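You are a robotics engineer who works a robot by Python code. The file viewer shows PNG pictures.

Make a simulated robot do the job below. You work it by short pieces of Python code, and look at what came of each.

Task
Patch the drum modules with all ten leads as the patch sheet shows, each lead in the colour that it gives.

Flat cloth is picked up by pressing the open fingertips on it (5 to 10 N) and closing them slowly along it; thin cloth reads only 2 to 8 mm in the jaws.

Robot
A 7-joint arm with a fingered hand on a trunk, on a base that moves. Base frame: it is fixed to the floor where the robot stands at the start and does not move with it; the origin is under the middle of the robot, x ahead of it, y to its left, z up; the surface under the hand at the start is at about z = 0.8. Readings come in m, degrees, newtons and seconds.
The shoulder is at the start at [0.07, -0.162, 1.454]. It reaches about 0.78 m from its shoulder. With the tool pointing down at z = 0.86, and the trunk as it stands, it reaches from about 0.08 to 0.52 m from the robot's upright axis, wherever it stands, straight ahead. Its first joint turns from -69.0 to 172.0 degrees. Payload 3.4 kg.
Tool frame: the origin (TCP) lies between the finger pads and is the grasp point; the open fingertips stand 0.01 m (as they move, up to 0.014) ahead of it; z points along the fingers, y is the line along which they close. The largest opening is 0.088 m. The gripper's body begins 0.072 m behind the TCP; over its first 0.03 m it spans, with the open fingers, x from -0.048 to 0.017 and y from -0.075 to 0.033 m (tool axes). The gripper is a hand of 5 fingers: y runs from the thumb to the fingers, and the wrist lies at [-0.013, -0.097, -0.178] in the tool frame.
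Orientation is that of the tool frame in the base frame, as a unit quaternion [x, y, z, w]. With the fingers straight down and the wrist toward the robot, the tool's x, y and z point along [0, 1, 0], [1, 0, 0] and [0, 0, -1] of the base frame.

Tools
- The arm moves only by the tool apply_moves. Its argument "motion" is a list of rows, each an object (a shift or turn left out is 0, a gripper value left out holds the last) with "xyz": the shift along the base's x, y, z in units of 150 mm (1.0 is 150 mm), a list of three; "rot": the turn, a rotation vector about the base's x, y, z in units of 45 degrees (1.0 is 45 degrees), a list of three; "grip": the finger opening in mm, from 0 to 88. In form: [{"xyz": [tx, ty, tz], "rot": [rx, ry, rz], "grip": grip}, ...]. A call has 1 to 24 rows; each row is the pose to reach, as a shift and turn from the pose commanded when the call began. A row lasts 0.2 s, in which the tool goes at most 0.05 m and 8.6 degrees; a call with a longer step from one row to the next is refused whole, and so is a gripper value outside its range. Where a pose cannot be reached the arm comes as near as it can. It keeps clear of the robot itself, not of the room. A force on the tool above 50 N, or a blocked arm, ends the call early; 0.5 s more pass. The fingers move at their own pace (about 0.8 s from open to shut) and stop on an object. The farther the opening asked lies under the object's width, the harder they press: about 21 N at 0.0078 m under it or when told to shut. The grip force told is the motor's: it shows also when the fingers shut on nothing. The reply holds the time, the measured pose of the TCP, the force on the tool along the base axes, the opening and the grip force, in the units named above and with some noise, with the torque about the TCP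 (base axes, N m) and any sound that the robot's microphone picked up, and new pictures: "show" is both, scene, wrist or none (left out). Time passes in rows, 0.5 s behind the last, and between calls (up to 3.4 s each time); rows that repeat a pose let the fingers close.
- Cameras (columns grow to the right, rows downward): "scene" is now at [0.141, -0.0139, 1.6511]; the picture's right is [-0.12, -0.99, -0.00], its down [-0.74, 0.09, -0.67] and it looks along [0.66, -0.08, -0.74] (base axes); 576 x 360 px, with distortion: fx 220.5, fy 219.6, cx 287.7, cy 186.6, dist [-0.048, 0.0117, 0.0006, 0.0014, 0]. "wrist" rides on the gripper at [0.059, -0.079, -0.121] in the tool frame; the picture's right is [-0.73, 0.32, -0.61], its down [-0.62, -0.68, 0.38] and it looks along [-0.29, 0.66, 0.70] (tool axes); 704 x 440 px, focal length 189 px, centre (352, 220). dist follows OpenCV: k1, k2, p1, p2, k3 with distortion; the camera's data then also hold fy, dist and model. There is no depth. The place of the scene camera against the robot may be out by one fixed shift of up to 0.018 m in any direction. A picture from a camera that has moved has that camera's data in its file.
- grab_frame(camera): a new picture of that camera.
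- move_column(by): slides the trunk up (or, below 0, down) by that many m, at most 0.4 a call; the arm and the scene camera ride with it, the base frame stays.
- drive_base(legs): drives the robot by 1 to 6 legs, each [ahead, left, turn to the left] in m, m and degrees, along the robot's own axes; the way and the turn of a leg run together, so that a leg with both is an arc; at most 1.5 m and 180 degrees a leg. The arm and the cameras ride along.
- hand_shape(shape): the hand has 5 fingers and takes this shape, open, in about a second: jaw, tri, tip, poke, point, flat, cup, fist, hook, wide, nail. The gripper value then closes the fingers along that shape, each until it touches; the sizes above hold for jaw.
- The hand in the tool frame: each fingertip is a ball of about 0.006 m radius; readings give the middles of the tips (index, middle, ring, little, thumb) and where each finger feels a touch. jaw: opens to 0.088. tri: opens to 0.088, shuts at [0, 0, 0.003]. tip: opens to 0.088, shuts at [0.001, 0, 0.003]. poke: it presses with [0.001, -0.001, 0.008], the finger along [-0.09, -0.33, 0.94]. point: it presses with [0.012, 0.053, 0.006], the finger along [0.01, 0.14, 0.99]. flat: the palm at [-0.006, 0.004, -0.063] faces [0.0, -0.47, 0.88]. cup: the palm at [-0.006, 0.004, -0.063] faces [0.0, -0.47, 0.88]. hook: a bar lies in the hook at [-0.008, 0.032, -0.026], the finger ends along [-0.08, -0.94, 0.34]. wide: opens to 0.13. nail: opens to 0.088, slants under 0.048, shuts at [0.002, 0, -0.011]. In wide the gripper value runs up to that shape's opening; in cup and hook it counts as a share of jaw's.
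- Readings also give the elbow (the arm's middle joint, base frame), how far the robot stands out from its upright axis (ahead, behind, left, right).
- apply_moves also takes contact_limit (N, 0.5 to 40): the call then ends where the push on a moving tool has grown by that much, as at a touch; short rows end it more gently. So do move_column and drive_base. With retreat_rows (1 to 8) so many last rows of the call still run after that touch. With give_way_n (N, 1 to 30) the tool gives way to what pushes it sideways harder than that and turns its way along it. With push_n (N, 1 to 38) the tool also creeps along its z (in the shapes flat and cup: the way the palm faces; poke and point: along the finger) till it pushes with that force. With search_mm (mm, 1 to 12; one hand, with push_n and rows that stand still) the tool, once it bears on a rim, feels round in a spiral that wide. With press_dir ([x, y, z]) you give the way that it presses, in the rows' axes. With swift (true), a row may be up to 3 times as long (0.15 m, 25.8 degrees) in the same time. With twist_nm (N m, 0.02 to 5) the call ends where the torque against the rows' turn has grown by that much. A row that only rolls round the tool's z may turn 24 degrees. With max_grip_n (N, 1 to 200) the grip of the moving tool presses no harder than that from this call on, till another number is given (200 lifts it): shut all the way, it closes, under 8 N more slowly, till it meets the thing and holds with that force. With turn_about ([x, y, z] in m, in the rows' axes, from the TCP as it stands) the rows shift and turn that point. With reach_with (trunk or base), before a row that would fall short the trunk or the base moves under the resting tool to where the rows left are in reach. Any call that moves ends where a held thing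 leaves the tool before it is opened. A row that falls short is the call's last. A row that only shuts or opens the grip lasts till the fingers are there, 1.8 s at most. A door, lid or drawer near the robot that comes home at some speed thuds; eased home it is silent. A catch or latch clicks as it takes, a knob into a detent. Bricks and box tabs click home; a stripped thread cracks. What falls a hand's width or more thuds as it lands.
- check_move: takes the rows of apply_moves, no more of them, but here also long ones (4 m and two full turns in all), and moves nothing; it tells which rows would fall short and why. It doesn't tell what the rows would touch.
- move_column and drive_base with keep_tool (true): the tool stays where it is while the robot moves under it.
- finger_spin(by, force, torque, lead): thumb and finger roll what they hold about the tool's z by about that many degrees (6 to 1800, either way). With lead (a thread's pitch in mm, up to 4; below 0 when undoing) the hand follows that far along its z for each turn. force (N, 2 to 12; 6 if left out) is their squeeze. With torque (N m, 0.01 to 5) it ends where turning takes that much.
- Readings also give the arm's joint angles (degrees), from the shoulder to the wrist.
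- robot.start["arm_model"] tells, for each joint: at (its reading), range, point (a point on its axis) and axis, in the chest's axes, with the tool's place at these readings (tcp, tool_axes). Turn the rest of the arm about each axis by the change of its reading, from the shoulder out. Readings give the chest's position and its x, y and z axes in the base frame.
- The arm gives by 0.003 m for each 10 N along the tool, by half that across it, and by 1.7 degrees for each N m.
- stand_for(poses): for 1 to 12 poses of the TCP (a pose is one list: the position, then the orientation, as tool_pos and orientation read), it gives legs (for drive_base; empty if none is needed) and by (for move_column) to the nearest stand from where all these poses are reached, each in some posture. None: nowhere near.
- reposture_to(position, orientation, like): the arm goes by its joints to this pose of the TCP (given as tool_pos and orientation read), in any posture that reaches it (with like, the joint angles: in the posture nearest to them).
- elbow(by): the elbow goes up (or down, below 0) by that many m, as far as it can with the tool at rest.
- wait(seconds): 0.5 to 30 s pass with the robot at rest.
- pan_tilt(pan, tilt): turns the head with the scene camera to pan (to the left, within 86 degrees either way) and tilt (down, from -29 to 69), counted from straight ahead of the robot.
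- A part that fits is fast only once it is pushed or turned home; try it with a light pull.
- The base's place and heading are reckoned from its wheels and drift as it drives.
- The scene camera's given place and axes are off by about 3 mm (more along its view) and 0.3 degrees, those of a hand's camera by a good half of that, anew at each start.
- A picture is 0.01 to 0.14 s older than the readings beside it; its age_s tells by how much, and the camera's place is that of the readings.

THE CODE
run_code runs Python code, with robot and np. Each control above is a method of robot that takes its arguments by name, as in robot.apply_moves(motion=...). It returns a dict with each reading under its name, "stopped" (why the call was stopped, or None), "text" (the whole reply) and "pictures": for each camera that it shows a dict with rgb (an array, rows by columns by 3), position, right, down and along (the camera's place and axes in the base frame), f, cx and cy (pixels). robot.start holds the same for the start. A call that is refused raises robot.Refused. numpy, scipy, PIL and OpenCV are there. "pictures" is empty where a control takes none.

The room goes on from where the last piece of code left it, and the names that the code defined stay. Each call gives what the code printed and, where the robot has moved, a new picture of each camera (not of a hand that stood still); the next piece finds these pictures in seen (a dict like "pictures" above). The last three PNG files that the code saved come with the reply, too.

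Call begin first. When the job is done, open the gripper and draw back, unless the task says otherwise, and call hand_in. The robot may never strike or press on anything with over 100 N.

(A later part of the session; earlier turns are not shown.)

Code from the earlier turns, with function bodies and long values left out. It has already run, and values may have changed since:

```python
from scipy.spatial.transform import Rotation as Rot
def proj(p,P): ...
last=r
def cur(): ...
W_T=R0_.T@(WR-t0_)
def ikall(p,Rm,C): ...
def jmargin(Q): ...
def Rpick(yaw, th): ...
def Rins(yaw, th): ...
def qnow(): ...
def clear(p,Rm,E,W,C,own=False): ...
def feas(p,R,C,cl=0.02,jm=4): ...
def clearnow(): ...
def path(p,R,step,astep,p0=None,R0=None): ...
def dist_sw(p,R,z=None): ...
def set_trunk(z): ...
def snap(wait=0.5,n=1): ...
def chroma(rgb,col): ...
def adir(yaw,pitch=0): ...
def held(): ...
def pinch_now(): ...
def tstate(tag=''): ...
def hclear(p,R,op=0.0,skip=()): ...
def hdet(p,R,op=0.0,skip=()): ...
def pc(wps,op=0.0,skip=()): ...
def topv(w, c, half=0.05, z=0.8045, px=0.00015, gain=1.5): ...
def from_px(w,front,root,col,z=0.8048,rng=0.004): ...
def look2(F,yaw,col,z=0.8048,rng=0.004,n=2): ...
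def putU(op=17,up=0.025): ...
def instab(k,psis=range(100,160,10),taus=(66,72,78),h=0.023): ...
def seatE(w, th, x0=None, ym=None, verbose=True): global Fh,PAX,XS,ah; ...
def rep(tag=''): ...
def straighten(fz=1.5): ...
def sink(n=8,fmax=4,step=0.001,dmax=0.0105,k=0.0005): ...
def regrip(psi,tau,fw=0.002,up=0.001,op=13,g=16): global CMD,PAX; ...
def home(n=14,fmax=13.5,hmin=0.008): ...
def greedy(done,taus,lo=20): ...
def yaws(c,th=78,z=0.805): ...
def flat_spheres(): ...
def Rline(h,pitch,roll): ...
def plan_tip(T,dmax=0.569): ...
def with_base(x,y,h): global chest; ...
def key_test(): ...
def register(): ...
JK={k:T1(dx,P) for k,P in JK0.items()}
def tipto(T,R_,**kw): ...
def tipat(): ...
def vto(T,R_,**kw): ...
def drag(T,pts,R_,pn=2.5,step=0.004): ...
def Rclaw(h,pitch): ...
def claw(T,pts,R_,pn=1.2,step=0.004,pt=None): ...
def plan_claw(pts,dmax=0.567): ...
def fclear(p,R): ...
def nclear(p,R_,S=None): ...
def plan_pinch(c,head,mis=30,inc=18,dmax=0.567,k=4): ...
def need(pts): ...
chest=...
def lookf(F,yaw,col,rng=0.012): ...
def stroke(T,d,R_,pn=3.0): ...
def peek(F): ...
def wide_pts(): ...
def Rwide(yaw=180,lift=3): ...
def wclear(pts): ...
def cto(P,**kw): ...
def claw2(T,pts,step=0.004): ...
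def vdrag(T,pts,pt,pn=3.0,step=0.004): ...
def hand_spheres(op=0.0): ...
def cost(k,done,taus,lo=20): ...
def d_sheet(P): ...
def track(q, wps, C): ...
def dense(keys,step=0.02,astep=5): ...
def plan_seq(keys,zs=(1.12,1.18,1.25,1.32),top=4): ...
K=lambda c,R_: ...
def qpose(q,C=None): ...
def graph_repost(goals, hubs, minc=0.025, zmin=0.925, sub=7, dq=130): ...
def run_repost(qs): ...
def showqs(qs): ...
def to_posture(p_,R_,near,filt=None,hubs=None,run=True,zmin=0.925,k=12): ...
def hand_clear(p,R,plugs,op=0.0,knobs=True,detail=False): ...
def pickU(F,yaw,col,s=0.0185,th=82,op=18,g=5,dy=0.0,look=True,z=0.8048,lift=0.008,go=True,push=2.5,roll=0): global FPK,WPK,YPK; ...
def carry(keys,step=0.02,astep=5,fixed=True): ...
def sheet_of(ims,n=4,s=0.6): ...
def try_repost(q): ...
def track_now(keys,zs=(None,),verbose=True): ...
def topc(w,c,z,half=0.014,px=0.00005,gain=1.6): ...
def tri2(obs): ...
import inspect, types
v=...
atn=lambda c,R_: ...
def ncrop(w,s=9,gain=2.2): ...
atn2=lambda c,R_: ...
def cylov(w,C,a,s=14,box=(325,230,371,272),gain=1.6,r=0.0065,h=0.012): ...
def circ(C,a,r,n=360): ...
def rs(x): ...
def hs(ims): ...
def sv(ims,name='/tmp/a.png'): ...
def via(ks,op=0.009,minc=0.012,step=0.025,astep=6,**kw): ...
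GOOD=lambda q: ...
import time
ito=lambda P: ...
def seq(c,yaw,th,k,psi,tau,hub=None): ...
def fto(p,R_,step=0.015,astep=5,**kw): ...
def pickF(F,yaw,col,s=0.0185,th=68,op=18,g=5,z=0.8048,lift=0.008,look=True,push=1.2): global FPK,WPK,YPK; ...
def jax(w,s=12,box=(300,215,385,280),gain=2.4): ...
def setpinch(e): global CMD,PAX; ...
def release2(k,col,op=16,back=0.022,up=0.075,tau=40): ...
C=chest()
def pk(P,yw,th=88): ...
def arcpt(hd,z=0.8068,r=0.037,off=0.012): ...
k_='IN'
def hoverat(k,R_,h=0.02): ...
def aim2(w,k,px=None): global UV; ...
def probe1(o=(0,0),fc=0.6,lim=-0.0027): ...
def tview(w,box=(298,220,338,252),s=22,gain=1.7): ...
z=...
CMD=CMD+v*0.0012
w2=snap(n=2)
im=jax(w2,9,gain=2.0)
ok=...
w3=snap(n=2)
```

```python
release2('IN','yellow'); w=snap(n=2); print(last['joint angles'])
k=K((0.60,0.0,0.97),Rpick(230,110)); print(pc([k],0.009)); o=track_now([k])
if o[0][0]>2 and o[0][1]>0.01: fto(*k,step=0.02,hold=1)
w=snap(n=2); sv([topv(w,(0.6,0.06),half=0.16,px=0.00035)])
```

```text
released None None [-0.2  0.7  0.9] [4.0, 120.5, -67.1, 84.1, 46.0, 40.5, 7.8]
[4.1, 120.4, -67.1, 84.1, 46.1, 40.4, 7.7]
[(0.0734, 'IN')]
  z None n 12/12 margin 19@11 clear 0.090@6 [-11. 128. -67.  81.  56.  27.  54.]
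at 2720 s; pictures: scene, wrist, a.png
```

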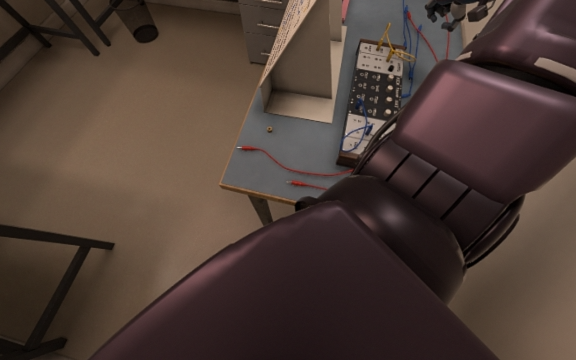

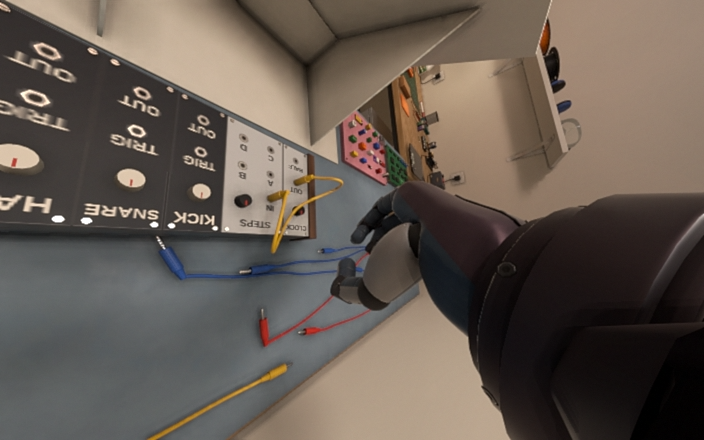

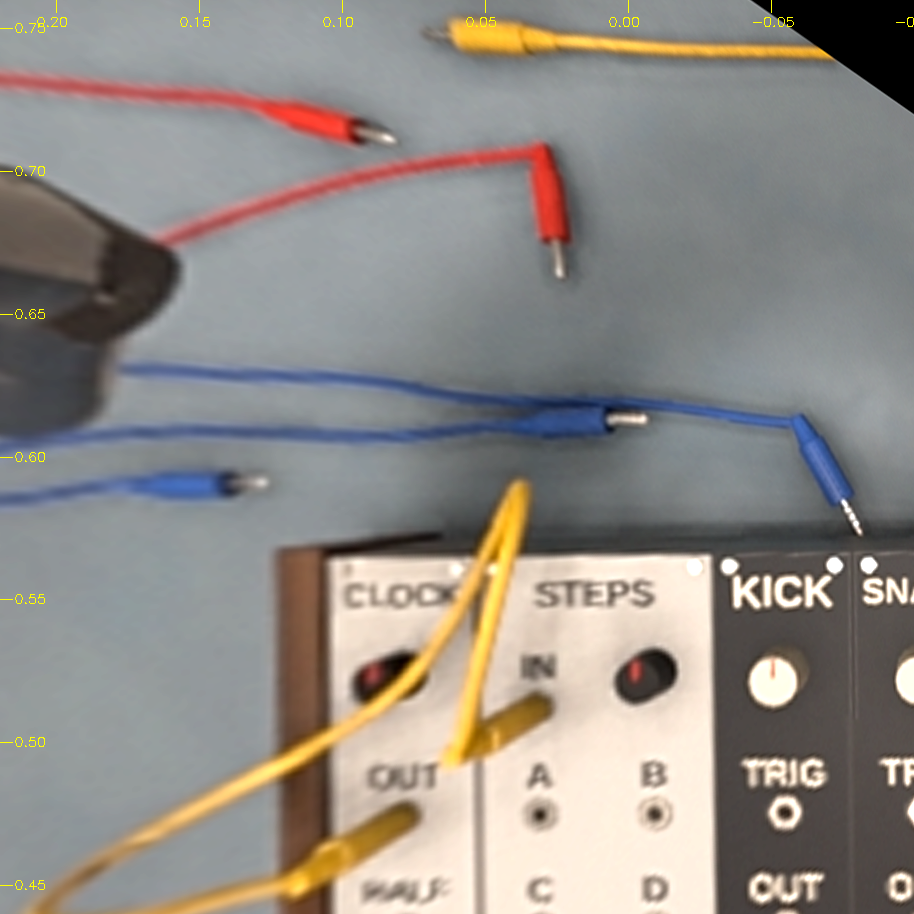

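```python
def turnseq(c,yaw,th,k,psi,tau,mid=(0.58,-0.08,0.98),taum=30,step=45):
    # turn from the pick yaw downward (clockwise) to the entry yaw psi+180
    y1=psi+180; y0=yaw+360 if yaw<y1 else yaw; n=max(2,int(np.ceil(abs(y0-y1)/step))); c=np.array(c,float); Jk=JK[k]
    ks=[(c,Rpick(yaw,th)),(c+[0,0,0.08],Rpick(yaw,th+10))]
    for i in range(n+1):
        t=i/n; P=np.array(mid)*(1-t*t)+(Jk+[0,0,0.12])*t*t; ks.append((P,Rpick(y0+(y1-y0)*t,(th+20)*(1-t)+(90+taum)*t)))
    return ks+[(Jk+[0,0,0.07],Rins(psi,tau-5)),(Jk+[0,0,0.022],Rins(psi,tau))]
for c_,yw in (((0.63,-0.05,0.805),80),((0.63,0.08,0.805),70)):
  for k,psi in (('A',130),('A',40),('D',125)):
    keys=[K(*x) for x in turnseq(c_,yw,68,k,psi,58)]; print(c_,yw,k,psi,min(pc(keys,0.003)[1:])); res=plan_seq(keys,zs=(1.1,1.18,1.26,1.34),top=2)
```

```text
(0.63, -0.05, 0.805) 80 A 130 (0.0001, 'IN')
(0.63, -0.05, 0.805) 80 A 40 (0.007, 'case')
(0.63, -0.05, 0.805) 80 D 125 (0.007, 'case')
(0.63, 0.08, 0.805) 70 A 130 (0.0001, 'IN')
(0.63, 0.08, 0.805) 70 A 40 (0.0067, 'case')
(0.63, 0.08, 0.805) 70 D 125 (0.0067, 'case')
at 2720 s; pictures: none, as the robot has not moved
```

```python
for P in ((0.66,-0.36),(0.62,-0.38),(0.70,-0.38),(0.55,-0.39),(0.63,-0.25),(0.68,-0.25)): print(P,[(th,yaws(P,th)) for th in (68,80)])
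```

```text
(0.66, -0.36) [(68, [[0, 165], [300, 345]]), (80, [[0, 195], [315, 345]])]
(0.62, -0.38) [(68, [[0, 195], [270, 285], [345, 345]]), (80, [[0, 345]])]
(0.7, -0.38) [(68, [[0, 150], [345, 345]]), (80, [[0, 165]])]
(0.55, -0.39) [(68, [[0, 210], [330, 345]]), (80, [[0, 210], [285, 345]])]
(0.63, -0.25) [(68, [[60, 180], [270, 300]]), (80, [[15, 210], [270, 300]])]
(0.68, -0.25) [(68, [[0, 150], [330, 345]]), (80, [[0, 180], [345, 345]])]
at 2720 s; pictures: none, as the robot has not moved
```

```python
def beam(s0,q0s,s1,zt,anchor=None,B=30,M=8,dy=15,extra=3,seed=0,verbose=True,hc=0.012):
    # s=(x,y,z,yaw,theta) of the pinch; yaw unwrapped
    rg=np.random.default_rng(seed); C_=chest(); Cz=(np.r_[C_[0][:2],zt],C_[1]); s0=np.array(s0,float); s1=np.array(s1,float)
    n=int(np.ceil(abs(s1[3]-s0[3])/dy))+extra; P=lambda s:K(s[:3],Rpick(s[3],s[4])); lim=np.array([0.035,0.035,0.03,dy*1.2,11])
    S=[(20.,s0,q,[s0],q) for q in q0s]
    for i in range(1,n+1):
        N=[]; left=n-i
        for sc,s,q,pth,qs in S:
            for m in range(M if left else 1):
                t=s+(s1-s)/(left+1)+(rg.uniform(-1,1,5)*lim*[1,1,1,0.3,1] if (m and left) else 0)
                t=np.clip(t,s1-lim*left,s1+lim*left); t[4]=np.clip(t[4],60,165)
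                if left and t[2]<min(0.90,s0[2]+0.02*i): t[2]=min(0.90,s0[2]+0.02*i)
                if anchor is not None and np.linalg.norm(t[:3]-anchor[:3])>anchor[3]: continue
                k=P(t)
                if dist_sw(*k,zt)>0.56 or hclear(*k,0.003)[0]<hc: continue
                mg,cl,q2=track(q,path(*k,0.02,6,*P(s)),Cz)
                if mg<2 or cl<0.012: continue
                now=min(jmargin(q2[None])[0],20); v=min(sc,min(mg,20),cl*600); N.append((v+0.3*now-3*np.abs((t-(s0+(s1-s0)*i/n))/lim).mean()*0.3+rg.uniform(0,2),v,t,q2,pth+[t],qs))
        if not N:
            if verbose: print('   dead at stage',i,'of',n,np.round(S[0][1],2),np.round(np.degrees(S[0][2])))
            return None
        N.sort(key=lambda a:-a[0]); S=[a[1:] for a in N[:B]]
    S.sort(key=lambda a:-a[0])
    if verbose: print('   found score %.0f'%S[0][0],np.round(np.degrees(S[0][4])),'->',np.round(np.degrees(S[0][2])))
    return S[0]
def starts(s,zt,pick=None,sub=6):
    C_=chest(); Cz=(np.r_[C_[0][:2],zt],C_[1]); k=K(s[:3],Rpick(s[3],s[4])); Q,E=feas(*k,Cz,cl=0.015,jm=5); return list(Q[::sub])
t=time.time()
for zt in (1.15,1.28):
  for (y0,y1) in ((440,310),(80,220)):
    s0=(0.63,-0.03,0.83,y0,70); s1=(*JK['A'][:2],0.94,y1,140); print(zt,y0,y1,len(starts(s0,zt))); r=beam(s0,starts(s0,zt),s1,zt,B=20,M=6); print(round(time.time()-t))
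```

```text
1.15 440 310 5
   dead at stage 7 of 12 [  0.57  -0.1    0.9  384.27  81.4 ] [-54. 127. -28.  67. -25.  77. -11.]
6
1.15 80 220 5
   found score 6 [ -45.  104.  -13.   78. -103.   62.  -11.] -> [ -13.  112.  -31.  103. -158.   49. -116.]
24
1.28 440 310 12
   dead at stage 4 of 12 [  0.63  -0.08   0.89 413.69  83.19] [  54.   30.  103.   54. -100.  -75.  103.]
25
1.28 80 220 12
   dead at stage 13 of 13 [  0.53   0.04   0.96 202.   129.  ] [  78.   84. -117.   76. -150.   48. -123.]
46
at 2720 s; pictures: none, as the robot has not moved
```

```python
def wrongm(k,psi,tau,zt,h=0.03):
    C_=chest(); kk=K(JK[k]+[0,0,h],Rins(psi,tau)); 
    if dist_sw(*kk,zt)>0.562: return '  -'
    Q,E=feas(*kk,(np.r_[C_[0][:2],zt],C_[1]),cl=0.015,jm=0); Q=np.array([q for q in Q if np.degrees(q[4]+q[6])<-180])
    if not len(Q): return '  0'
    m=jmargin(Q); return '%2d%s'%(m.max(),np.round(np.degrees(Q[m.argmax()])).astype(int).tolist() if zt==1.2 else '')
for k,psi in (('A',40),('ST',20),('C',50),('HT',45),('KO',45),('MAIN',45),('SO',45),('M3',30),('M4',40),('HO',60),('KT',75),('M1',70)):
    print(k,psi,[wrongm(k,psi,56,z) for z in (1.1,1.2,1.3,1.38,1.44)])
```

```text
A 40 [' 0', '  0', '  0', '  0', '  -']
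ST 20 [' 8', '  0', ' 0', ' 8', '13']
C 50 ['  0', '  0', '  0', '  0', '  -']
HT 45 ['  0', '  0', '  0', '  0', '  0']
KO 45 ['  0', '  0', '  0', '  0', '  0']
MAIN 45 ['  0', '  0', '  0', '  0', '  0']
SO 45 ['  0', '  0', '  0', '  0', '  0']
M3 30 ['  0', '  0', '  0', '  0', '  0']
M4 40 ['  0', '  0', '  0', '  0', '  0']
HO 60 ['  0', '  0', '  0', '  0', '  0']
KT 75 ['  0', '  0', '  0', '  0', '  -']
M1 70 ['  0', '  0', '  0', '  0', '  0']
at 2720 s; pictures: none, as the robot has not moved
```

```python
def goodm(c,yaw,th,zt):
    C_=chest(); kk=K(c,Rpick(yaw,th))
    if dist_sw(*kk,zt)>0.562: return -2,None
    Q,E=feas(*kk,(np.r_[C_[0][:2],zt],C_[1]),cl=0.015,jm=0); Q=np.array([q for q in Q if np.degrees(q[4]+q[6])>300-yaw-90])
    if not len(Q): return -1,None
    m=jmargin(Q); return m.max(),np.round(np.degrees(Q[m.argmax()])).astype(int).tolist()
for c_ in ((0.64,0.08,0.805),(0.64,-0.03,0.805),(0.64,-0.14,0.805),(0.64,-0.26,0.805)):
    for yw in (60,80,100,120,140):
        o=[goodm(c_,yw,70,z) for z in (1.0,1.1,1.2,1.3,1.4)]; b=max(o,key=lambda t:t[0]); print(c_[:2],yw,[int(x[0]) for x in o],b[1])
```

```text
(0.64, 0.08) 60 [-2, -2, -2, -2, -2] None
(0.64, 0.08) 80 [-2, -2, -2, -2, -2] None
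(0.64, 0.08) 100 [29, 25, -2, -2, -2] [-37, 111, -20, 55, 95, -51, 124]
(0.64, 0.08) 120 [39, 38, -2, -2, -2] [-11, 107, -38, 62, 85, -40, 110]
(0.64, 0.08) 140 [44, 49, -2, -2, -2] [34, 91, -78, 52, 81, -24, 86]
(0.64, -0.03) 60 [16, 5, 6, -2, -2] [-43, 131, -41, 74, 130, -57, 154]
(0.64, -0.03) 80 [20, 8, 9, -2, -2] [133, 40, 127, 87, 137, -30, 140]
(0.64, -0.03) 100 [26, 16, 18, 26, -2] [-3, 58, -24, 48, 28, -54, 143]
(0.64, -0.03) 120 [34, 28, 23, 39, -2] [-17, 57, -9, 54, 19, -41, 130]
(0.64, -0.03) 140 [40, 37, 32, 49, -2] [-15, 39, 35, 52, 20, -31, 65]
(0.64, -0.14) 60 [15, -1, -1, -1, -2] [135, 31, 123, 108, 142, -29, 157]
(0.64, -0.14) 80 [-1, -1, -1, 2, 21] [-1, 30, 19, 36, -13, -59, 145]
(0.64, -0.14) 100 [8, 4, 1, 12, 31] [-11, 26, 25, 48, -18, -49, 131]
(0.64, -0.14) 120 [15, 12, 11, 26, 47] [-17, 25, 27, 52, -17, -34, 117]
(0.64, -0.14) 140 [19, 13, 24, 38, 46] [-19, 25, 33, 48, 0, -15, 83]
(0.64, -0.26) 60 [-1, -1, -1, -1, -1] None
(0.64, -0.26) 80 [-1, -1, 0, -1, 9] [-24, 16, 22, 71, -16, -72, 150]
(0.64, -0.26) 100 [-1, 2, -1, 6, 24] [-29, 11, 27, 75, -24, -56, 136]
(0.64, -0.26) 120 [-1, -1, 11, 19, 32] [-34, 11, 28, 76, -26, -39, 124]
(0.64, -0.26) 140 [-1, 6, 5, 14, 30] [-36, 10, 34, 72, -19, -19, 100]
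at 2720 s; pictures: none, as the robot has not moved
```

```python
def wind(q,yaw): return np.degrees(q[4]+q[6])>300-yaw-90
def simple(c,yaw,th,k,psi,tau,zc=0.96,step=40,taum=30,mid=None):
    y1=psi+180; n=max(1,int(np.ceil(abs(y1-yaw)/step))); c=np.array(c,float); Jk=JK[k]; mid=np.array([min(c[0],0.61),c[1],zc]) if mid is None else np.array(mid)
    ks=[(c+[0,0,0.02],Rpick(yaw,th)),(c,Rpick(yaw,th)),(c+[0,0,0.08],Rpick(yaw,th+8))]; end=np.r_[Jk[0]+0.02,Jk[1],zc]
    for i in range(n+1):
        t=i/n; ks.append((mid*(1-t)+end*t,Rpick(yaw+(y1-yaw)*t,(th+15)*(1-t*t)+(90+taum)*t*t)))
    return ks+[(Jk+[0,0,0.075],Rins(psi,tau-8)),(Jk+[0,0,0.022],Rins(psi,tau))]
for c_,yw in (((0.64,-0.03,0.805),85),((0.64,0.06,0.805),100),((0.64,-0.12,0.805),90)):
  for k,psi in (('A',40),('D',125),('KO',45)):
    keys=[K(*x) for x in simple(c_,yw,68,k,psi,58)]; print(c_,yw,k,psi,min(pc(keys,0.003)[2:])); res=plan_seq(keys,zs=(1.02,1.1,1.2,1.28,1.34,1.4),top=2)
```

```text
(0.64, -0.03, 0.805) 85 A 40 (0.011, 'case')
  z 1.02 margin 8 clear 0.022 [-35. 135. -50.  91. 107. -34. 159.] -> [ -9. 118. -32. 107.  24. -55.  60.]
  z 1.02 margin 7 clear 0.022 [ 11. 113. -51.  91.  73. -72. 159.] -> [ -9. 118. -32. 107.  24. -55.  60.]
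(0.64, -0.03, 0.805) 85 D 125 (0.0125, 'case')
  z 1.02 margin 1 clear 0.029 [-35. 135. -50.  91. 107. -34. 159.] -> [  90.  108. -100.   80.  157.  -49. -151.]
  z 1.02 margin 1 clear 0.029 [-16. 124. -46.  91.  88. -53. 162.] -> [  90.  108. -100.   80.  157.  -49. -151.]
(0.64, -0.03, 0.805) 85 KO 45 (0.0126, 'case')
  z 1.02 margin 7 clear 0.014 [ 11. 113. -51.  91.  73. -72. 159.] -> [ -6. 121. -33. 126.  20. -67.  66.]
  z 1.02 margin 7 clear 0.014 [-16. 124. -46.  91.  88. -53. 162.] -> [ -6. 121. -33. 126.  20. -67.  66.]
(0.64, 0.06, 0.805) 100 A 40 (0.011, 'case')
  z 1.02 margin 8 clear 0.022 [-28. 116. -34.  66.  94. -45. 134.] -> [ -9. 118. -32. 107.  24. -55.  60.]
  z 1.02 margin 7 clear 0.022 [ -9. 105. -31.  66.  74. -59. 132.] -> [ -5. 115. -33. 107.  24. -57.  55.]
(0.64, 0.06, 0.805) 100 D 125 (0.0125, 'case')
  z 1.10 margin 0 clear 0.039 [-49. 106. -12.  60.  82. -45. 141.] -> [ 117.  108. -132.   75.  158.  -48. -161.]
  z 1.10 margin 0 clear 0.039 [-47.  95.   9.  60.  64. -58. 136.] -> [ 117.  108. -132.   75.  158.  -48. -161.]
(0.64, 0.06, 0.805) 100 KO 45 (0.0126, 'case')
  z 1.02 margin 8 clear 0.014 [-28. 116. -34.  66.  94. -45. 134.] -> [ -2. 118. -35. 126.  20. -68.  61.]
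  z 1.02 margin 7 clear 0.014 [-43. 126. -43.  66. 119. -31. 128.] -> [ -6. 121. -33. 126.  20. -67.  66.]
(0.64, -0.12, 0.805) 90 A 40 (0.011, 'case')
  z 1.34 margin 13 clear 0.022 [ 22.   7.  93.  70. -54. -43.  81.] -> [  27.   10.   80.   55.   14.   -9. -112.]
  z 1.28 margin 8 clear 0.019 [ 18.   5.  83.  85. -44. -59.  76.] -> [  34.    5.   85.   73.    5.  -23. -112.]
(0.64, -0.12, 0.805) 90 D 125 (0.0125, 'case')
  z 1.02 margin -50 clear -1.000 [ -21.  139.  -59.  118. -110.   34.   10.] -> [  57.  122.  -57.  100.  -82.   55. -172.]
  z 1.02 margin -50 clear -1.000 [   3.  129.  -61.  118. -112.   56.   -1.] -> [  57.  122.  -57.  100.  -82.   55. -172.]
(0.64, -0.12, 0.805) 90 KO 45 (0.0126, 'case')
  z 1.34 margin 11 clear 0.014 [ 22.   7.  93.  70. -54. -43.  81.] -> [  24.   -7.   82.   77.   27.  -18. -128.]
  z 1.34 margin 7 clear 0.014 [  9.   9.  74.  70. -43. -55.  94.] -> [  22.   -6.   78.   77.   21.  -17. -118.]
at 2720 s; pictures: none, as the robot has not moved
```

```python
F,yaw=from_px(w,proj(w,np.array([0.676,0.026,0.8048]))[0],proj(w,np.array([0.709,0.031,0.8048]))[0],'red'); c=F-adir(yaw)*0.014
for th in (84,88,92,96):
    k=K(c,Rpick(yaw,th)); print(th,hclear(*k,0.009),[(z,len(feas(*k,(np.r_[C[0][:2],z],C[1]),cl=0.012,jm=3)[0])) for z in (1.05,1.13,1.2)])
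ks=[(c+[-0.01,0,0.04],Rpick(yaw,94)),(c,Rpick(yaw,92)),(c+[-0.02,-0.02,0.03],Rpick(yaw,92)),((0.66,-0.15,0.835),Rpick(182,92)),((0.66,-0.27,0.835),Rpick(178,90)),((0.64,-0.27,0.806),Rpick(178,88))]
keys=[K(*k) for k in ks]; print([(round(a*1000),b) for a,b in pc(keys,0.009)],[round(dist_sw(*k),3) for k in keys]); track_now(keys,(None,1.08,1.18))
```

```text
plug [0.6854 0.0166 0.8048] yaw 139.2 rms 0.54
84 (0.0171, 'table') [(1.05, 140), (1.13, 163), (1.2, 98)]
88 (0.0179, 'table') [(1.05, 132), (1.13, 163), (1.2, 94)]
92 (0.0187, 'table') [(1.05, 125), (1.13, 155), (1.2, 90)]
96 (0.0193, 'table') [(1.05, 118), (1.13, 123), (1.2, 85)]
[(58, 'wall'), (19, 'table'), (24, 'table'), (49, 'table'), (48, 'table'), (19, 'table')] [np.float64(0.503), np.float64(0.515), np.float64(0.482), np.float64(0.371), np.float64(0.287), np.float64(0.292)]
  z None n 44/44 margin 2@26 clear 0.048@22 [-41. 114. -75. 131. 138.  70.  16.]
  z 1.08 n 44/44 margin 6@41 clear 0.048@22 [-43. 123. -81. 136. 132.  73.  24.]
  z 1.18 n 18/44 margin -50@17 clear -1.000@17 [-65. 121. -43.  71. 143.   4.  57.]
at 2720 s; pictures: none, as the robot has not moved
```

```python
F=np.array([0.676,0.026,0.8048]); yaw=188; c=F-adir(yaw)*0.014
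for th in (88,92,96):
    k=K(c,Rpick(yaw,th)); print(th,hclear(*k,0.009),[(z,len(feas(*k,(np.r_[C[0][:2],z],C[1]),cl=0.012,jm=3)[0])) for z in (1.05,1.13,1.2)])
set_trunk(1.09)
ks=[((0.65,0.01,0.90),Rpick(195,98)),(c+[0.005,-0.005,0.04],Rpick(yaw,96)),(c,Rpick(yaw,93)),(c+[-0.02,-0.02,0.03],Rpick(yaw,92)),((0.66,-0.15,0.835),Rpick(182,92)),((0.66,-0.27,0.835),Rpick(178,90)),((0.64,-0.27,0.806),Rpick(178,88))]
keys=[K(*k) for k in ks]; print([(round(a*1000),b) for a,b in pc(keys,0.009)]); o=track_now(keys)
if o[0][0]>1 and o[0][1]>0.008:
    for k in keys[:2]: fto(*k,grip=18)
    F,yaw,rms,w=look2(F,yaw,'red'); sv([IML]); print(last['joint angles'],clearnow())
```

```text
88 (0.0179, 'table') [(1.05, 142), (1.13, 122), (1.2, 0)]
92 (0.0187, 'table') [(1.05, 134), (1.13, 129), (1.2, 0)]
96 (0.0193, 'table') [(1.05, 133), (1.13, 127), (1.2, 98)]
[(78, 'wall'), (39, 'wall'), (19, 'table'), (24, 'table'), (49, 'table'), (48, 'table'), (19, 'table')]
  z None n 36/36 margin 9@33 clear 0.038@15 [-15. 120. -95. 135. 135.  60.  10.]
  plug [0.6864 0.018  0.8048] yaw 135.9 rms 0.61 | edge [-0.3  0.8] 8.1
[-33.9, 113.1, -64.8, 61.5, 66.4, 25.8, 91.5] 0.03886938481076356
at 2725 s; pictures: scene, wrist, a.png
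```

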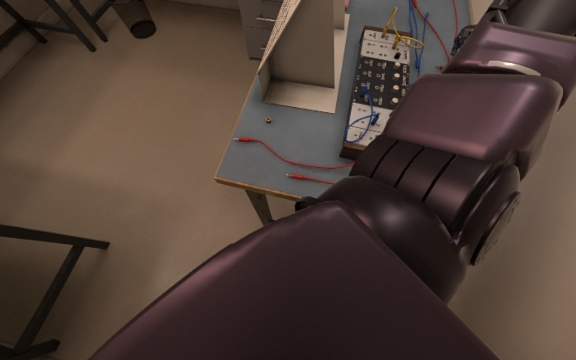

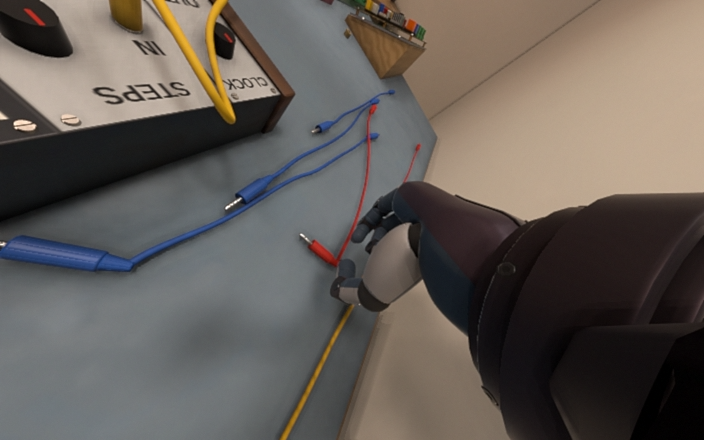

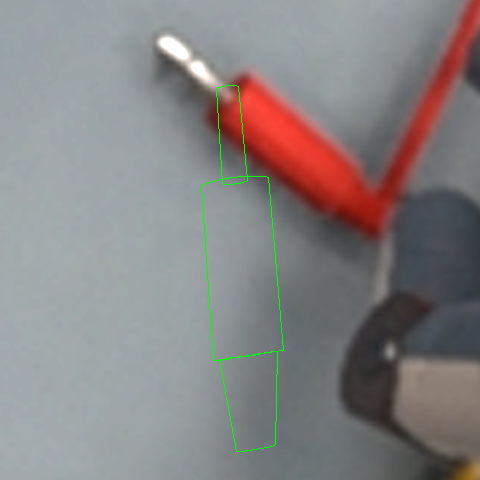

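```python
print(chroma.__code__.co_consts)
F,yaw,rms,w=look2(np.array([0.676,0.026,0.8048]),188,'r'); sv([IML]); c=F-adir(yaw)*0.014
for th in (88,92,96):
    k=K(c,Rpick(yaw,th)); print(th,round(hdet(*k,0.009)['wall']*1000),[(z,len(feas(*k,(np.r_[C[0][:2],z],C[1]),cl=0.012,jm=3)[0])) for z in (1.05,1.13,1.2)])
```

```text
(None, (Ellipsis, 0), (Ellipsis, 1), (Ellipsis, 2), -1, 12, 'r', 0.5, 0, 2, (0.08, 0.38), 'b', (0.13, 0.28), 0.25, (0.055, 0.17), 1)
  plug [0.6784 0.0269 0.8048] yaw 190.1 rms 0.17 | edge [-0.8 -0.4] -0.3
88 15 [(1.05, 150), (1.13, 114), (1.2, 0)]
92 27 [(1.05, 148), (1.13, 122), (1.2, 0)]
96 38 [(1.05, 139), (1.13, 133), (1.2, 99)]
at 2726 s; pictures: scene, wrist, a.png
```

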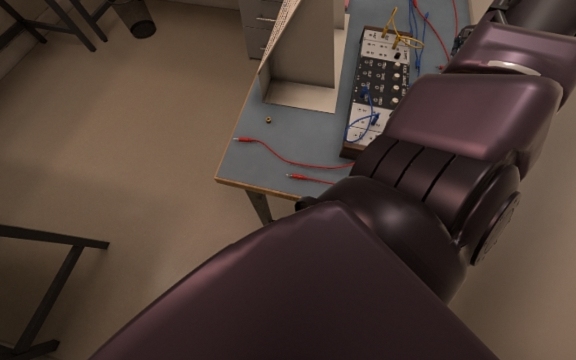

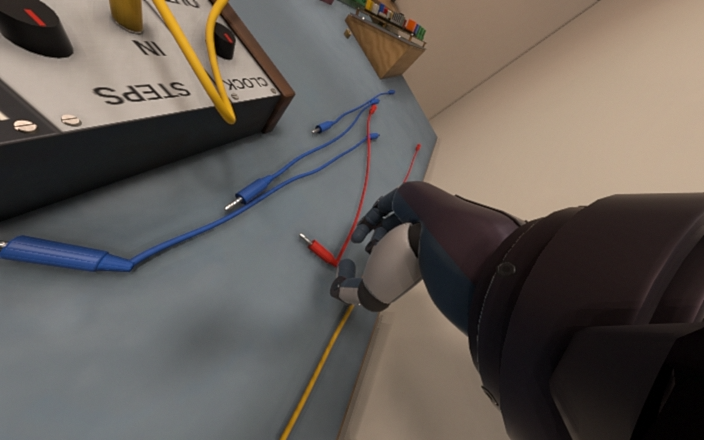

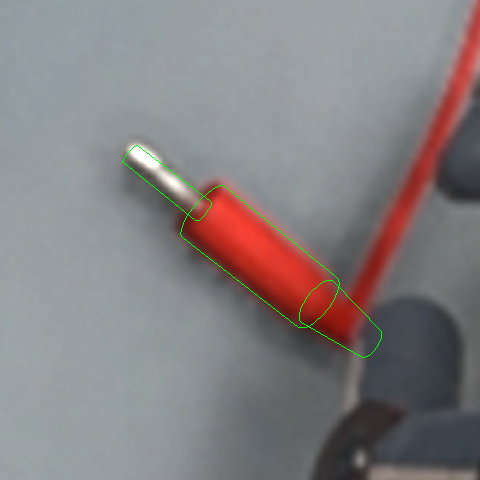

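```python
ok=pickF(F,yaw,'r',s=0.014,th=90,look=False); print(ok)
if ok:
    XS=(17,-9.5,-5); w=snap(n=2); im=seatE(w,90); c=pinch_now(); ims=[]
    ks=[(c+[-0.015,-0.02,0.02],Rpick(yaw,91)),((0.665,-0.12,0.835),Rpick(184,91)),((0.662,-0.2,0.83),Rpick(180,90)),((0.66,-0.275,0.825),Rpick(178,90))]
    ok=carry(ks,step=0.012); sheet_of(ims); w=snap(n=2); sv([im,topv(w,(0.66,-0.03),half=0.2,px=0.0006)])
```

```text
down -0.9  shut -1.4 w 5.2 f 4.8 Fz 0.8 sep 18.4 I[  3.5   6.  -11.2] T[  1.8 -12.3 -12.1] t0[ 0.6 -1.8  1.8] t4[-0.7  5.2  0.8]
  lift w 4.8 f 4.6 Fz 0.2 sep 19.2 I[  4.    6.7 -10.3] T[  1.8 -12.3 -12.1] t0[-0.5 -4.  -0.5] t4[0.  5.7 1.4]
True
  seat front [ 17.3  -4.5 -10.5] z -10.5 phi -6.7 ym -2.8 tip [ 31.2  -6.2 -10.5] n 37 rms 1.13
   [0.676 0.007 0.833] w 4.8 f 5.4 [-27.8, 112.7, -67.0, 66.3, 69.4, 27.3, 86.3]
   [ 0.665 -0.12   0.835] w 4.9 f 5.1 [-9.7, 125.4, -84.9, 106.7, 119.4, 28.6, 29.3]
   [ 0.662 -0.2    0.83 ] w 4.9 f 5.2 [-12.0, 126.9, -92.0, 123.3, 129.4, 43.6, 19.6]
   [ 0.66  -0.275  0.825] w 4.5 f 5.1 [-12.3, 123.4, -101.9, 135.2, 130.2, 59.6, 11.8]
at 2744 s; pictures: scene, wrist, o.png, a.png
```

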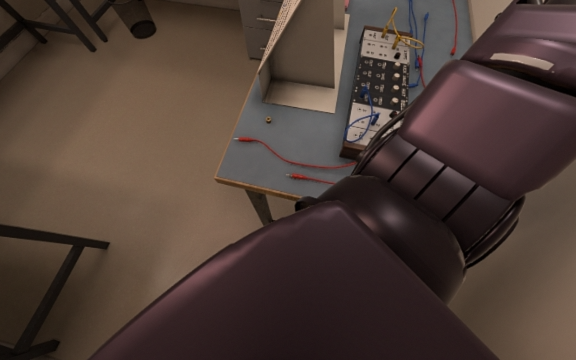

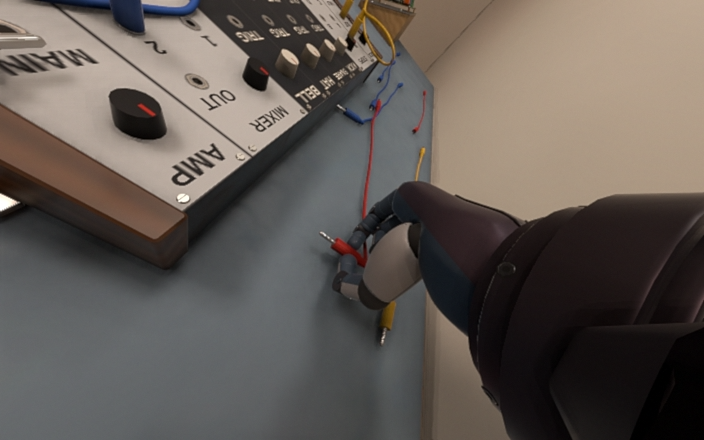

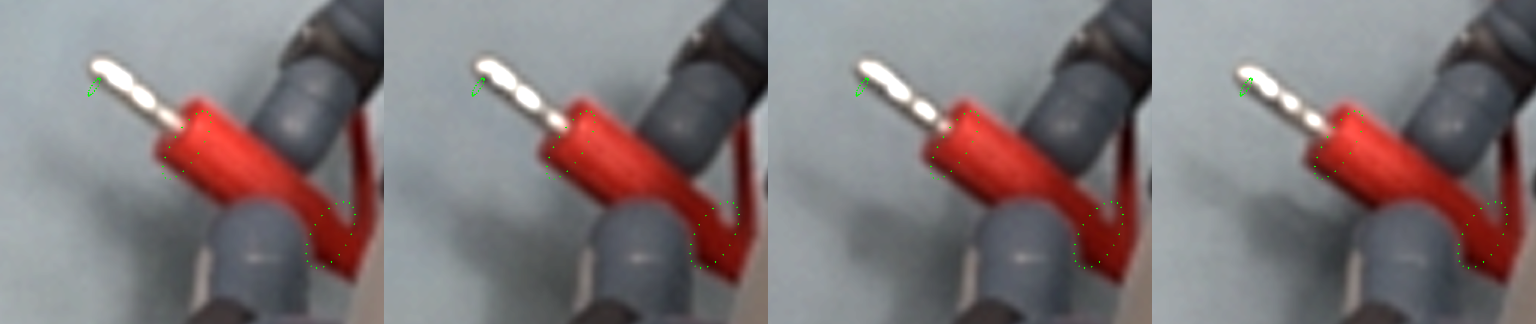

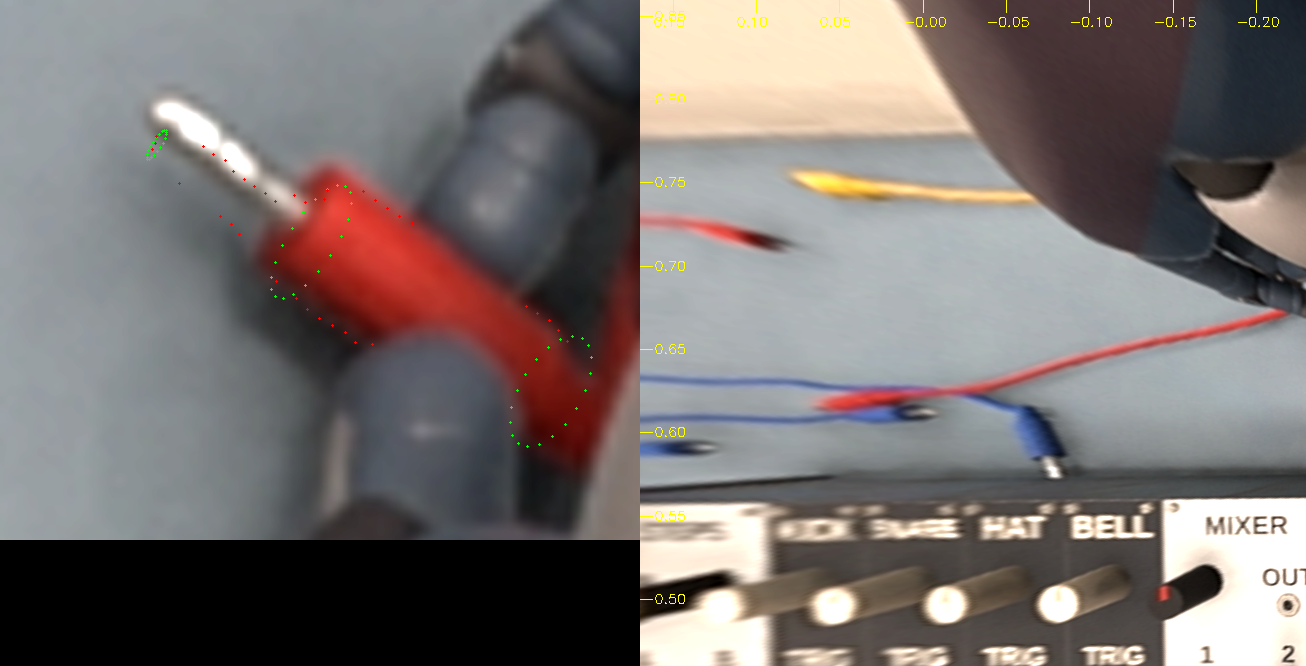

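```python
set_trunk(1.22); print(last['joint angles'],held())
ks=[((0.675,-0.32,0.825),Rpick(176,90)),((0.68,-0.36,0.825),Rpick(172,90))]; keys=[K(*k) for k in ks]; print(pc(keys,0.003)); o=track_now(keys)
if o[0][0]>1 and o[0][1]>0.008:
    ims=[]; ok=carry(ks,step=0.012); w=snap(n=2); sv([ims[-1],topv(w,(0.66,-0.06),half=0.12,px=0.0004)])
```

```text
[-10.5, 98.3, -95.8, 118.8, 142.2, 62.8, 1.6] True
[(0.0372, 'table'), (0.0385, 'table')]
  z None n 7/7 margin -50@6 clear -1.000@6 [  23.   92. -139.  124.  141.   77.    3.]
at 2747 s; pictures: scene, wrist
```

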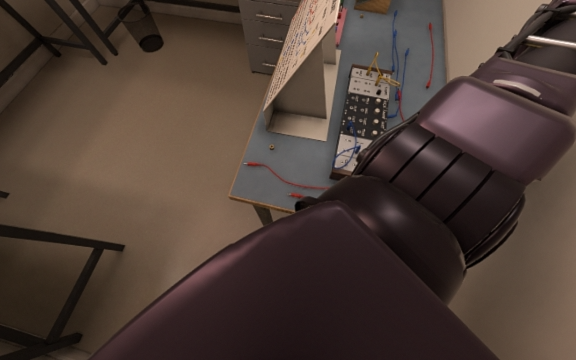

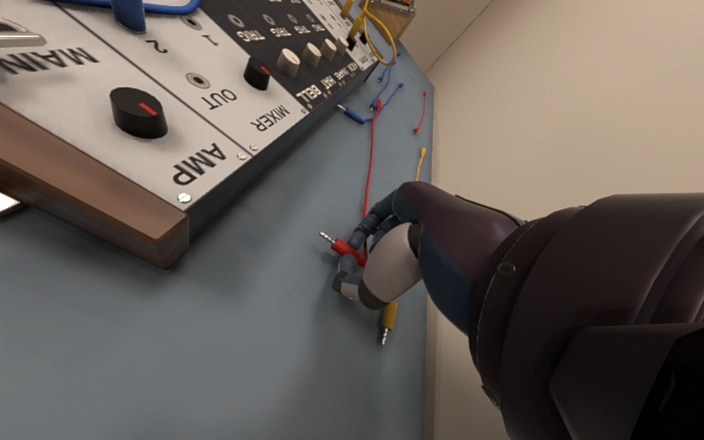

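```python
for z in (1.22,1.32,1.42):
  for th in (90,80):
    ks=[((0.665,-0.32,0.825),Rpick(178,th)),((0.665,-0.355,0.825),Rpick(176,th)),((0.638,-0.34,0.806),Rpick(178,th)),((0.638,-0.34,0.83),Rpick(178,68)),((0.638,-0.34,0.806),Rpick(178,68))]; keys=[K(*k) for k in ks]
    q=qnow()
    for zz in np.linspace(1.22,z,6): m,cl,q=track(q,[cur()],(np.r_[C[0][:2],zz],C[1]))
    m,cl,q2=track(q,dense([cur()]+keys),(np.r_[C[0][:2],z],C[1])); print(z,th,min(pc(keys,0.009)),round(m),round(cl,3),np.round(np.degrees(q2)))
```

```text
1.22 90 (0.0108, 'table') -50 -1 [   8.   93. -122.  125.  140.   75.   -0.]
1.22 80 (0.0108, 'table') -50 -1 [  25.   95. -140.  117.  127.   71.   13.]
1.32 90 (0.0108, 'table') 5 0.036 [  -7.   69. -109.   90.  126.   75.   29.]
1.32 80 (0.0108, 'table') 5 0.036 [  -7.   69. -109.   90.  126.   75.   29.]
1.42 90 (0.0108, 'table') 10 0.036 [  -7.   48. -112.   57.  129.   67.   41.]
1.42 80 (0.0108, 'table') 11 0.036 [  -7.   48. -112.   57.  129.   67.   41.]
at 2747 s; pictures: none, as the robot has not moved
```

```python
set_trunk(1.40); print(last['joint angles'],held())
ks=[((0.665,-0.32,0.825),Rpick(178,88)),((0.668,-0.36,0.825),Rpick(176,88)),((0.638,-0.345,0.817),Rpick(178,88))]; keys=[K(*k) for k in ks]; o=track_now(keys)
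if o[0][0]>1 and o[0][1]>0.008:
    ims=[]; ok=carry(ks,step=0.012); putU(op=18,up=0.03); w=snap(n=2); sv([ims[-1],topv(w,(0.66,-0.06),half=0.12,px=0.0004)]); print(last['joint angles'])
```

```text
[-7.6, 65.9, -93.4, 77.6, 145.1, 52.9, 3.2] True
  z None n 9/9 margin 14@6 clear 0.064@3 [ -8.  61. -98.  84. 146.  65.   2.]
   [ 0.665 -0.32   0.825] w 4.8 f 5.1 [-11.8, 63.8, -93.6, 81.6, 142.6, 60.5, 5.0]
   [ 0.668 -0.36   0.825] w 4.6 f 4.7 [-14.8, 61.1, -93.3, 84.6, 143.5, 66.6, 4.6]
   [ 0.638 -0.345  0.817] w 4.6 f 4.8 [-11.7, 61.0, -92.0, 85.0, 145.3, 64.8, -0.7]
[-12.5, 64.4, -91.4, 91.0, 145.4, 66.9, -2.1]
at 2762 s; pictures: scene, wrist, a.png
```

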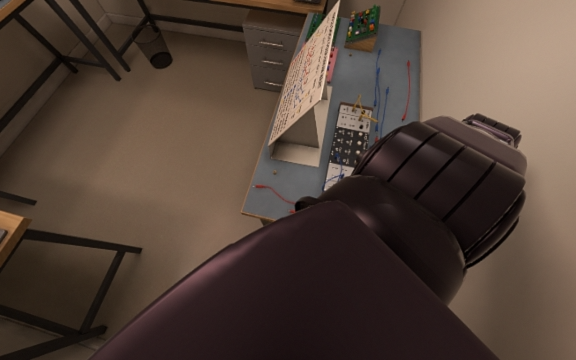

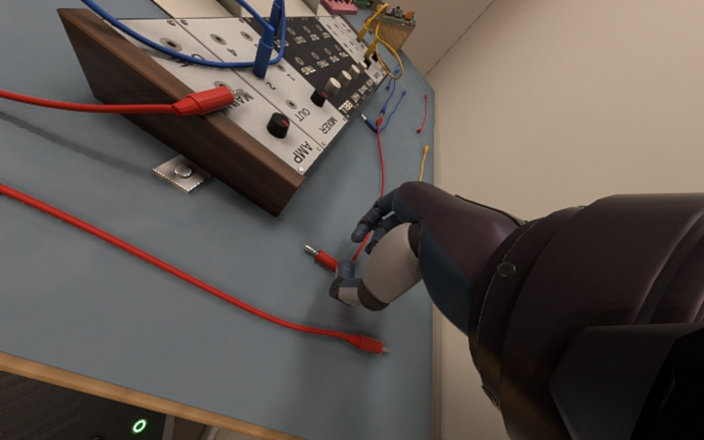

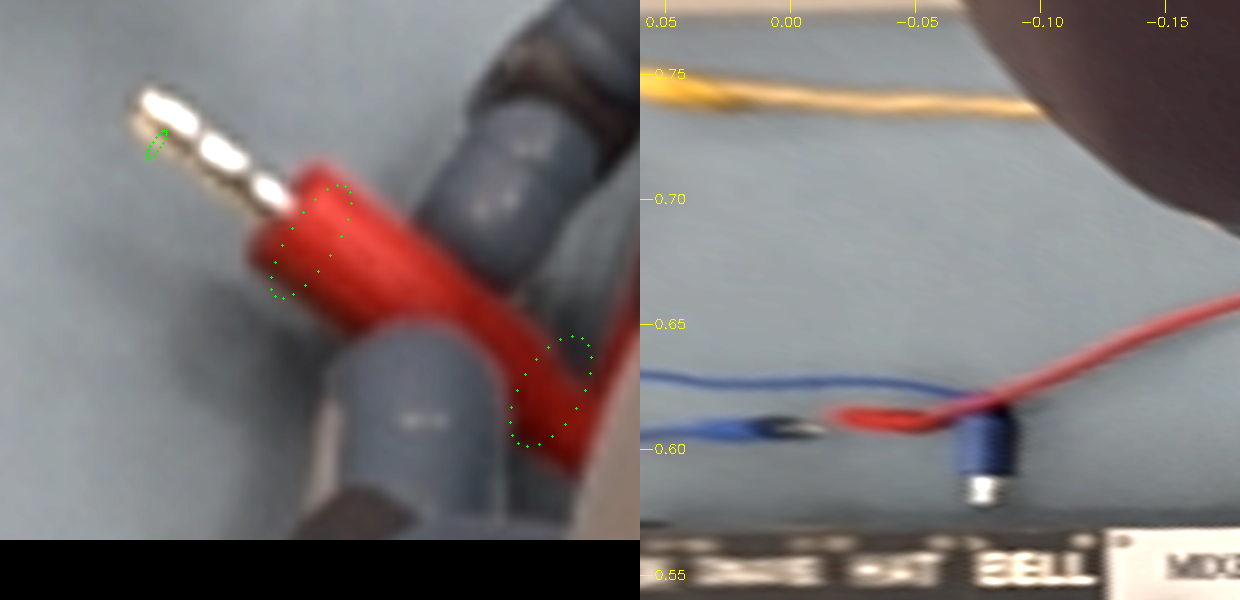

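```python
F,yaw,rms,w=look2(np.array([0.622,-0.343,0.8048]),180,'r',rng=0.008); sv([IML]); c=F-adir(yaw)*0.0185; TH=68; k_='ST'
instab('ST',psis=(10,20,30,40,50),taus=(50,58))
for psi in (20,30):
    ks=simple(c,yaw,TH,k_,psi,58,mid=(0.61,-0.28,0.95)); keys=[K(*x) for x in ks]; print(psi,[(round(a*1000),b) for a,b in pc(keys,0.003)],[round(dist_sw(*k),2) for k in keys]); track_now(keys)
```

```text
plug [ 0.6229 -0.3441  0.8048] yaw 180.3 rms 0.20 | edge [-0.5 -0.3] 1.0
10 50:  17 case  r0 | 58:  12 sheet r0
20 50:  17 case  r90 | 58:  16 case  r97
30 50:  17 case  r84 | 58:  13 BO    r98
40 50:  17 case  r89 | 58:  10 BO    r95
50 50:   4 M2    r94 | 58:   0 M2    r90
20 [(26, 'wall'), (10, 'table'), (18, 'table'), (52, 'wall'), (72, 'sheet'), (36, 'sheet'), (13, 'case')] [np.float64(0.5), np.float64(0.52), np.float64(0.43), np.float64(0.37), np.float64(0.43), np.float64(0.47), np.float64(0.53)]
  z None n 19/35 margin -50@18 clear -1.000@18 [-45.  89. -49. 113. 147.  59.  -9.]
30 [(26, 'wall'), (10, 'table'), (18, 'table'), (52, 'wall'), (81, 'sheet'), (47, 'sheet'), (13, 'case')] [np.float64(0.5), np.float64(0.52), np.float64(0.43), np.float64(0.37), np.float64(0.42), np.float64(0.46), np.float64(0.52)]
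  z None n 19/35 margin -50@18 clear -1.000@18 [-46.  89. -49. 112. 146.  59.  -9.]
at 2762 s; pictures: scene, wrist, a.png
```

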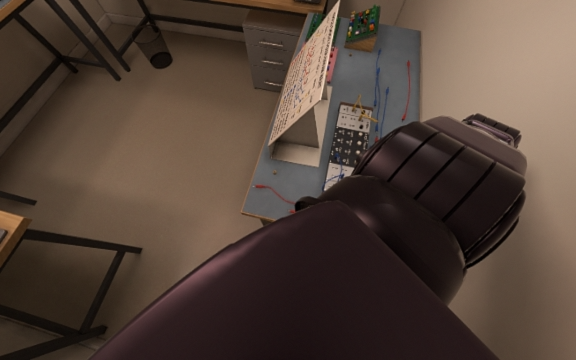

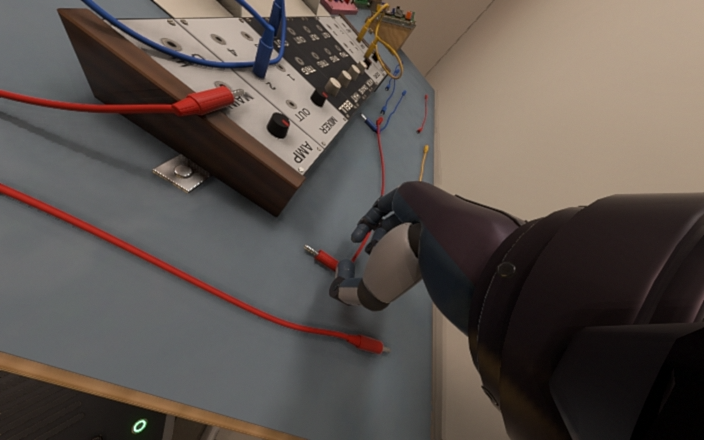

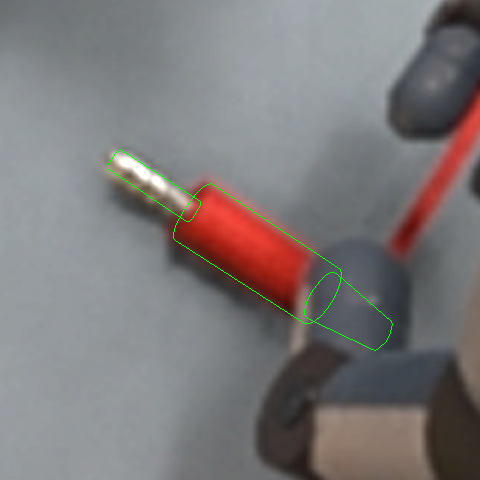

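```python
def Cz(z): C_=chest(); return (np.r_[C_[0][:2],z],C_[1])
def simulate(steps,q=None,z=None,pose=None,verbose=True):
    # steps: (c,R) pinch poses or floats (trunk heights)
    q=qnow() if q is None else q; z=chest()[0][2] if z is None else z; pose=cur() if pose is None else pose; M=99; CL=1
    for i,s in enumerate(steps):
        if np.isscalar(s):
            for zz in np.linspace(z,s,int(abs(s-z)/0.02)+2)[1:]:
                m,cl,q=track(q,[pose],Cz(zz)); M=min(M,m); CL=min(CL,cl)
                if M<-40: break
            z=s
        else:
            k=K(*s); m,cl,q=track(q,path(*k,0.02,5,*pose),Cz(z)); pose=k; M=min(M,m); CL=min(CL,cl)
            if dist_sw(*k,z)>0.564: M=-77
        if M<-40: break
    if verbose: print('   steps %d/%d margin %.0f clear %.3f'%(i+1,len(steps),M,CL),np.round(np.degrees(q)))
    return M,CL,q
Jk=JK[k_]; out=[]
for ym_ in (-0.15,-0.08,-0.02):
  for z in (1.1,1.2,1.3,1.4):
    for yh in (200,220):
      st_=[(c+[0,0,0.02],Rpick(yaw,TH)),(c,Rpick(yaw,TH)),(c+[0,0,0.08],Rpick(yaw,80)),((0.62,ym_,0.93),Rpick(yh,88)),z,((0.56,(ym_+Jk[1])/2,0.96),Rpick(yh+5,115)),(Jk+[0.01,0,0.09],Rins(25,45)),(Jk+[0,0,0.022],Rins(25,58))]
      M,CL,q=simulate(st_,verbose=False); out.append((M,CL,ym_,z,yh,np.round(np.degrees(q))))
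for o in sorted(out,key=lambda t:-min(t[0],t[1]*600))[:6]: print(o)
```

```text
(-50, -1, -0.15, 1.1, 200, array([-13.,  87., -73.,  82., 117.,  31.,   8.]))
(-50, -1, -0.15, 1.1, 220, array([ -5.,  85., -83.,  72.,  84.,  35.,  25.]))
(-50, -1, -0.15, 1.2, 200, array([-13.,  87., -73.,  82., 117.,  31.,   8.]))
(-50, -1, -0.15, 1.2, 220, array([ -5.,  85., -83.,  72.,  84.,  35.,  25.]))
(-50, -1, -0.15, 1.3, 200, array([-13.,  87., -73.,  82., 117.,  31.,   8.]))
(-50, -1, -0.15, 1.3, 220, array([ -5.,  85., -83.,  72.,  84.,  35.,  25.]))
at 2762 s; pictures: none, as the robot has not moved
```

```python
AM=robot.start['arm_model']; AT=np.radians(AM['at']); RG=np.radians(AM['range']); AP=np.array(AM['point'],float); AX=np.array(AM['axis'],float); AX/=np.linalg.norm(AX,axis=1)[:,None]
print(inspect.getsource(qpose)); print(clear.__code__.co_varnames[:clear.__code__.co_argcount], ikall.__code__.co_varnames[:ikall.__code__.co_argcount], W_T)
TC=np.array(AM['tcp'],float); TA=np.array(AM['tool_axes'],float)
def rod(a,t):
    K_=np.array([[0,-a[2],a[1]],[a[2],0,-a[0]],[-a[1],a[0],0]]); return np.eye(3)+np.sin(t)*K_+(1-np.cos(t))*K_@K_
def fkj(q,C_,TAx):
    Rm=np.eye(3); t=np.zeros(3); ax=[];pt=[]
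    for i in range(7):
        ax.append(Rm@AX[i]); pt.append(Rm@AP[i]+t); Ri=rod(AX[i],q[i]-AT[i]); t=t+Rm@(AP[i]-Ri@AP[i]); Rm=Rm@Ri
    p=Rm@TC+t; Rc=C_[1]; ax=np.array(ax)@Rc.T; pt=np.array(pt)@Rc.T+C_[0]; p=Rc@p+C_[0]
    return p,Rc@Rm@TAx,np.c_[np.cross(ax,p-pt),ax].T,pt
C_=chest(); print(type(C_[1]))
for nm,TAx in (('T',TA.T),('N',TA)):
    for nm2,Rc in (('C',np.array(C_[1])),('CT',np.array(C_[1]).T)):
        p,Rm,Jm,pt=fkj(qnow(),(C_[0],Rc),TAx); print(nm,nm2,np.round(p-cur()[0],4),round(np.degrees((Rot.from_matrix(Rm)*cur()[1].inv()).magnitude()),1),np.round(pt[3],3),last['elbow'])
```

```text
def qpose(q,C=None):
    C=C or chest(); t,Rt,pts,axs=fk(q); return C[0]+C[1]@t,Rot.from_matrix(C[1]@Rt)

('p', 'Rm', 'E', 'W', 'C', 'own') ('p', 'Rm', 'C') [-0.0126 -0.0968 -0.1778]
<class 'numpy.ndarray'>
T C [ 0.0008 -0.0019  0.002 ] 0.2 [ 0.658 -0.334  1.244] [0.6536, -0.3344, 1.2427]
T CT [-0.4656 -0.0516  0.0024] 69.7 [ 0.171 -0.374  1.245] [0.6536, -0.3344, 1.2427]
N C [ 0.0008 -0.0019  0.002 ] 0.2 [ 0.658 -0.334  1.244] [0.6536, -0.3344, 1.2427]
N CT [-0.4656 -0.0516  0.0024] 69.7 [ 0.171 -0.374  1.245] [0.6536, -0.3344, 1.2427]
at 2762 s; pictures: none, as the robot has not moved
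```

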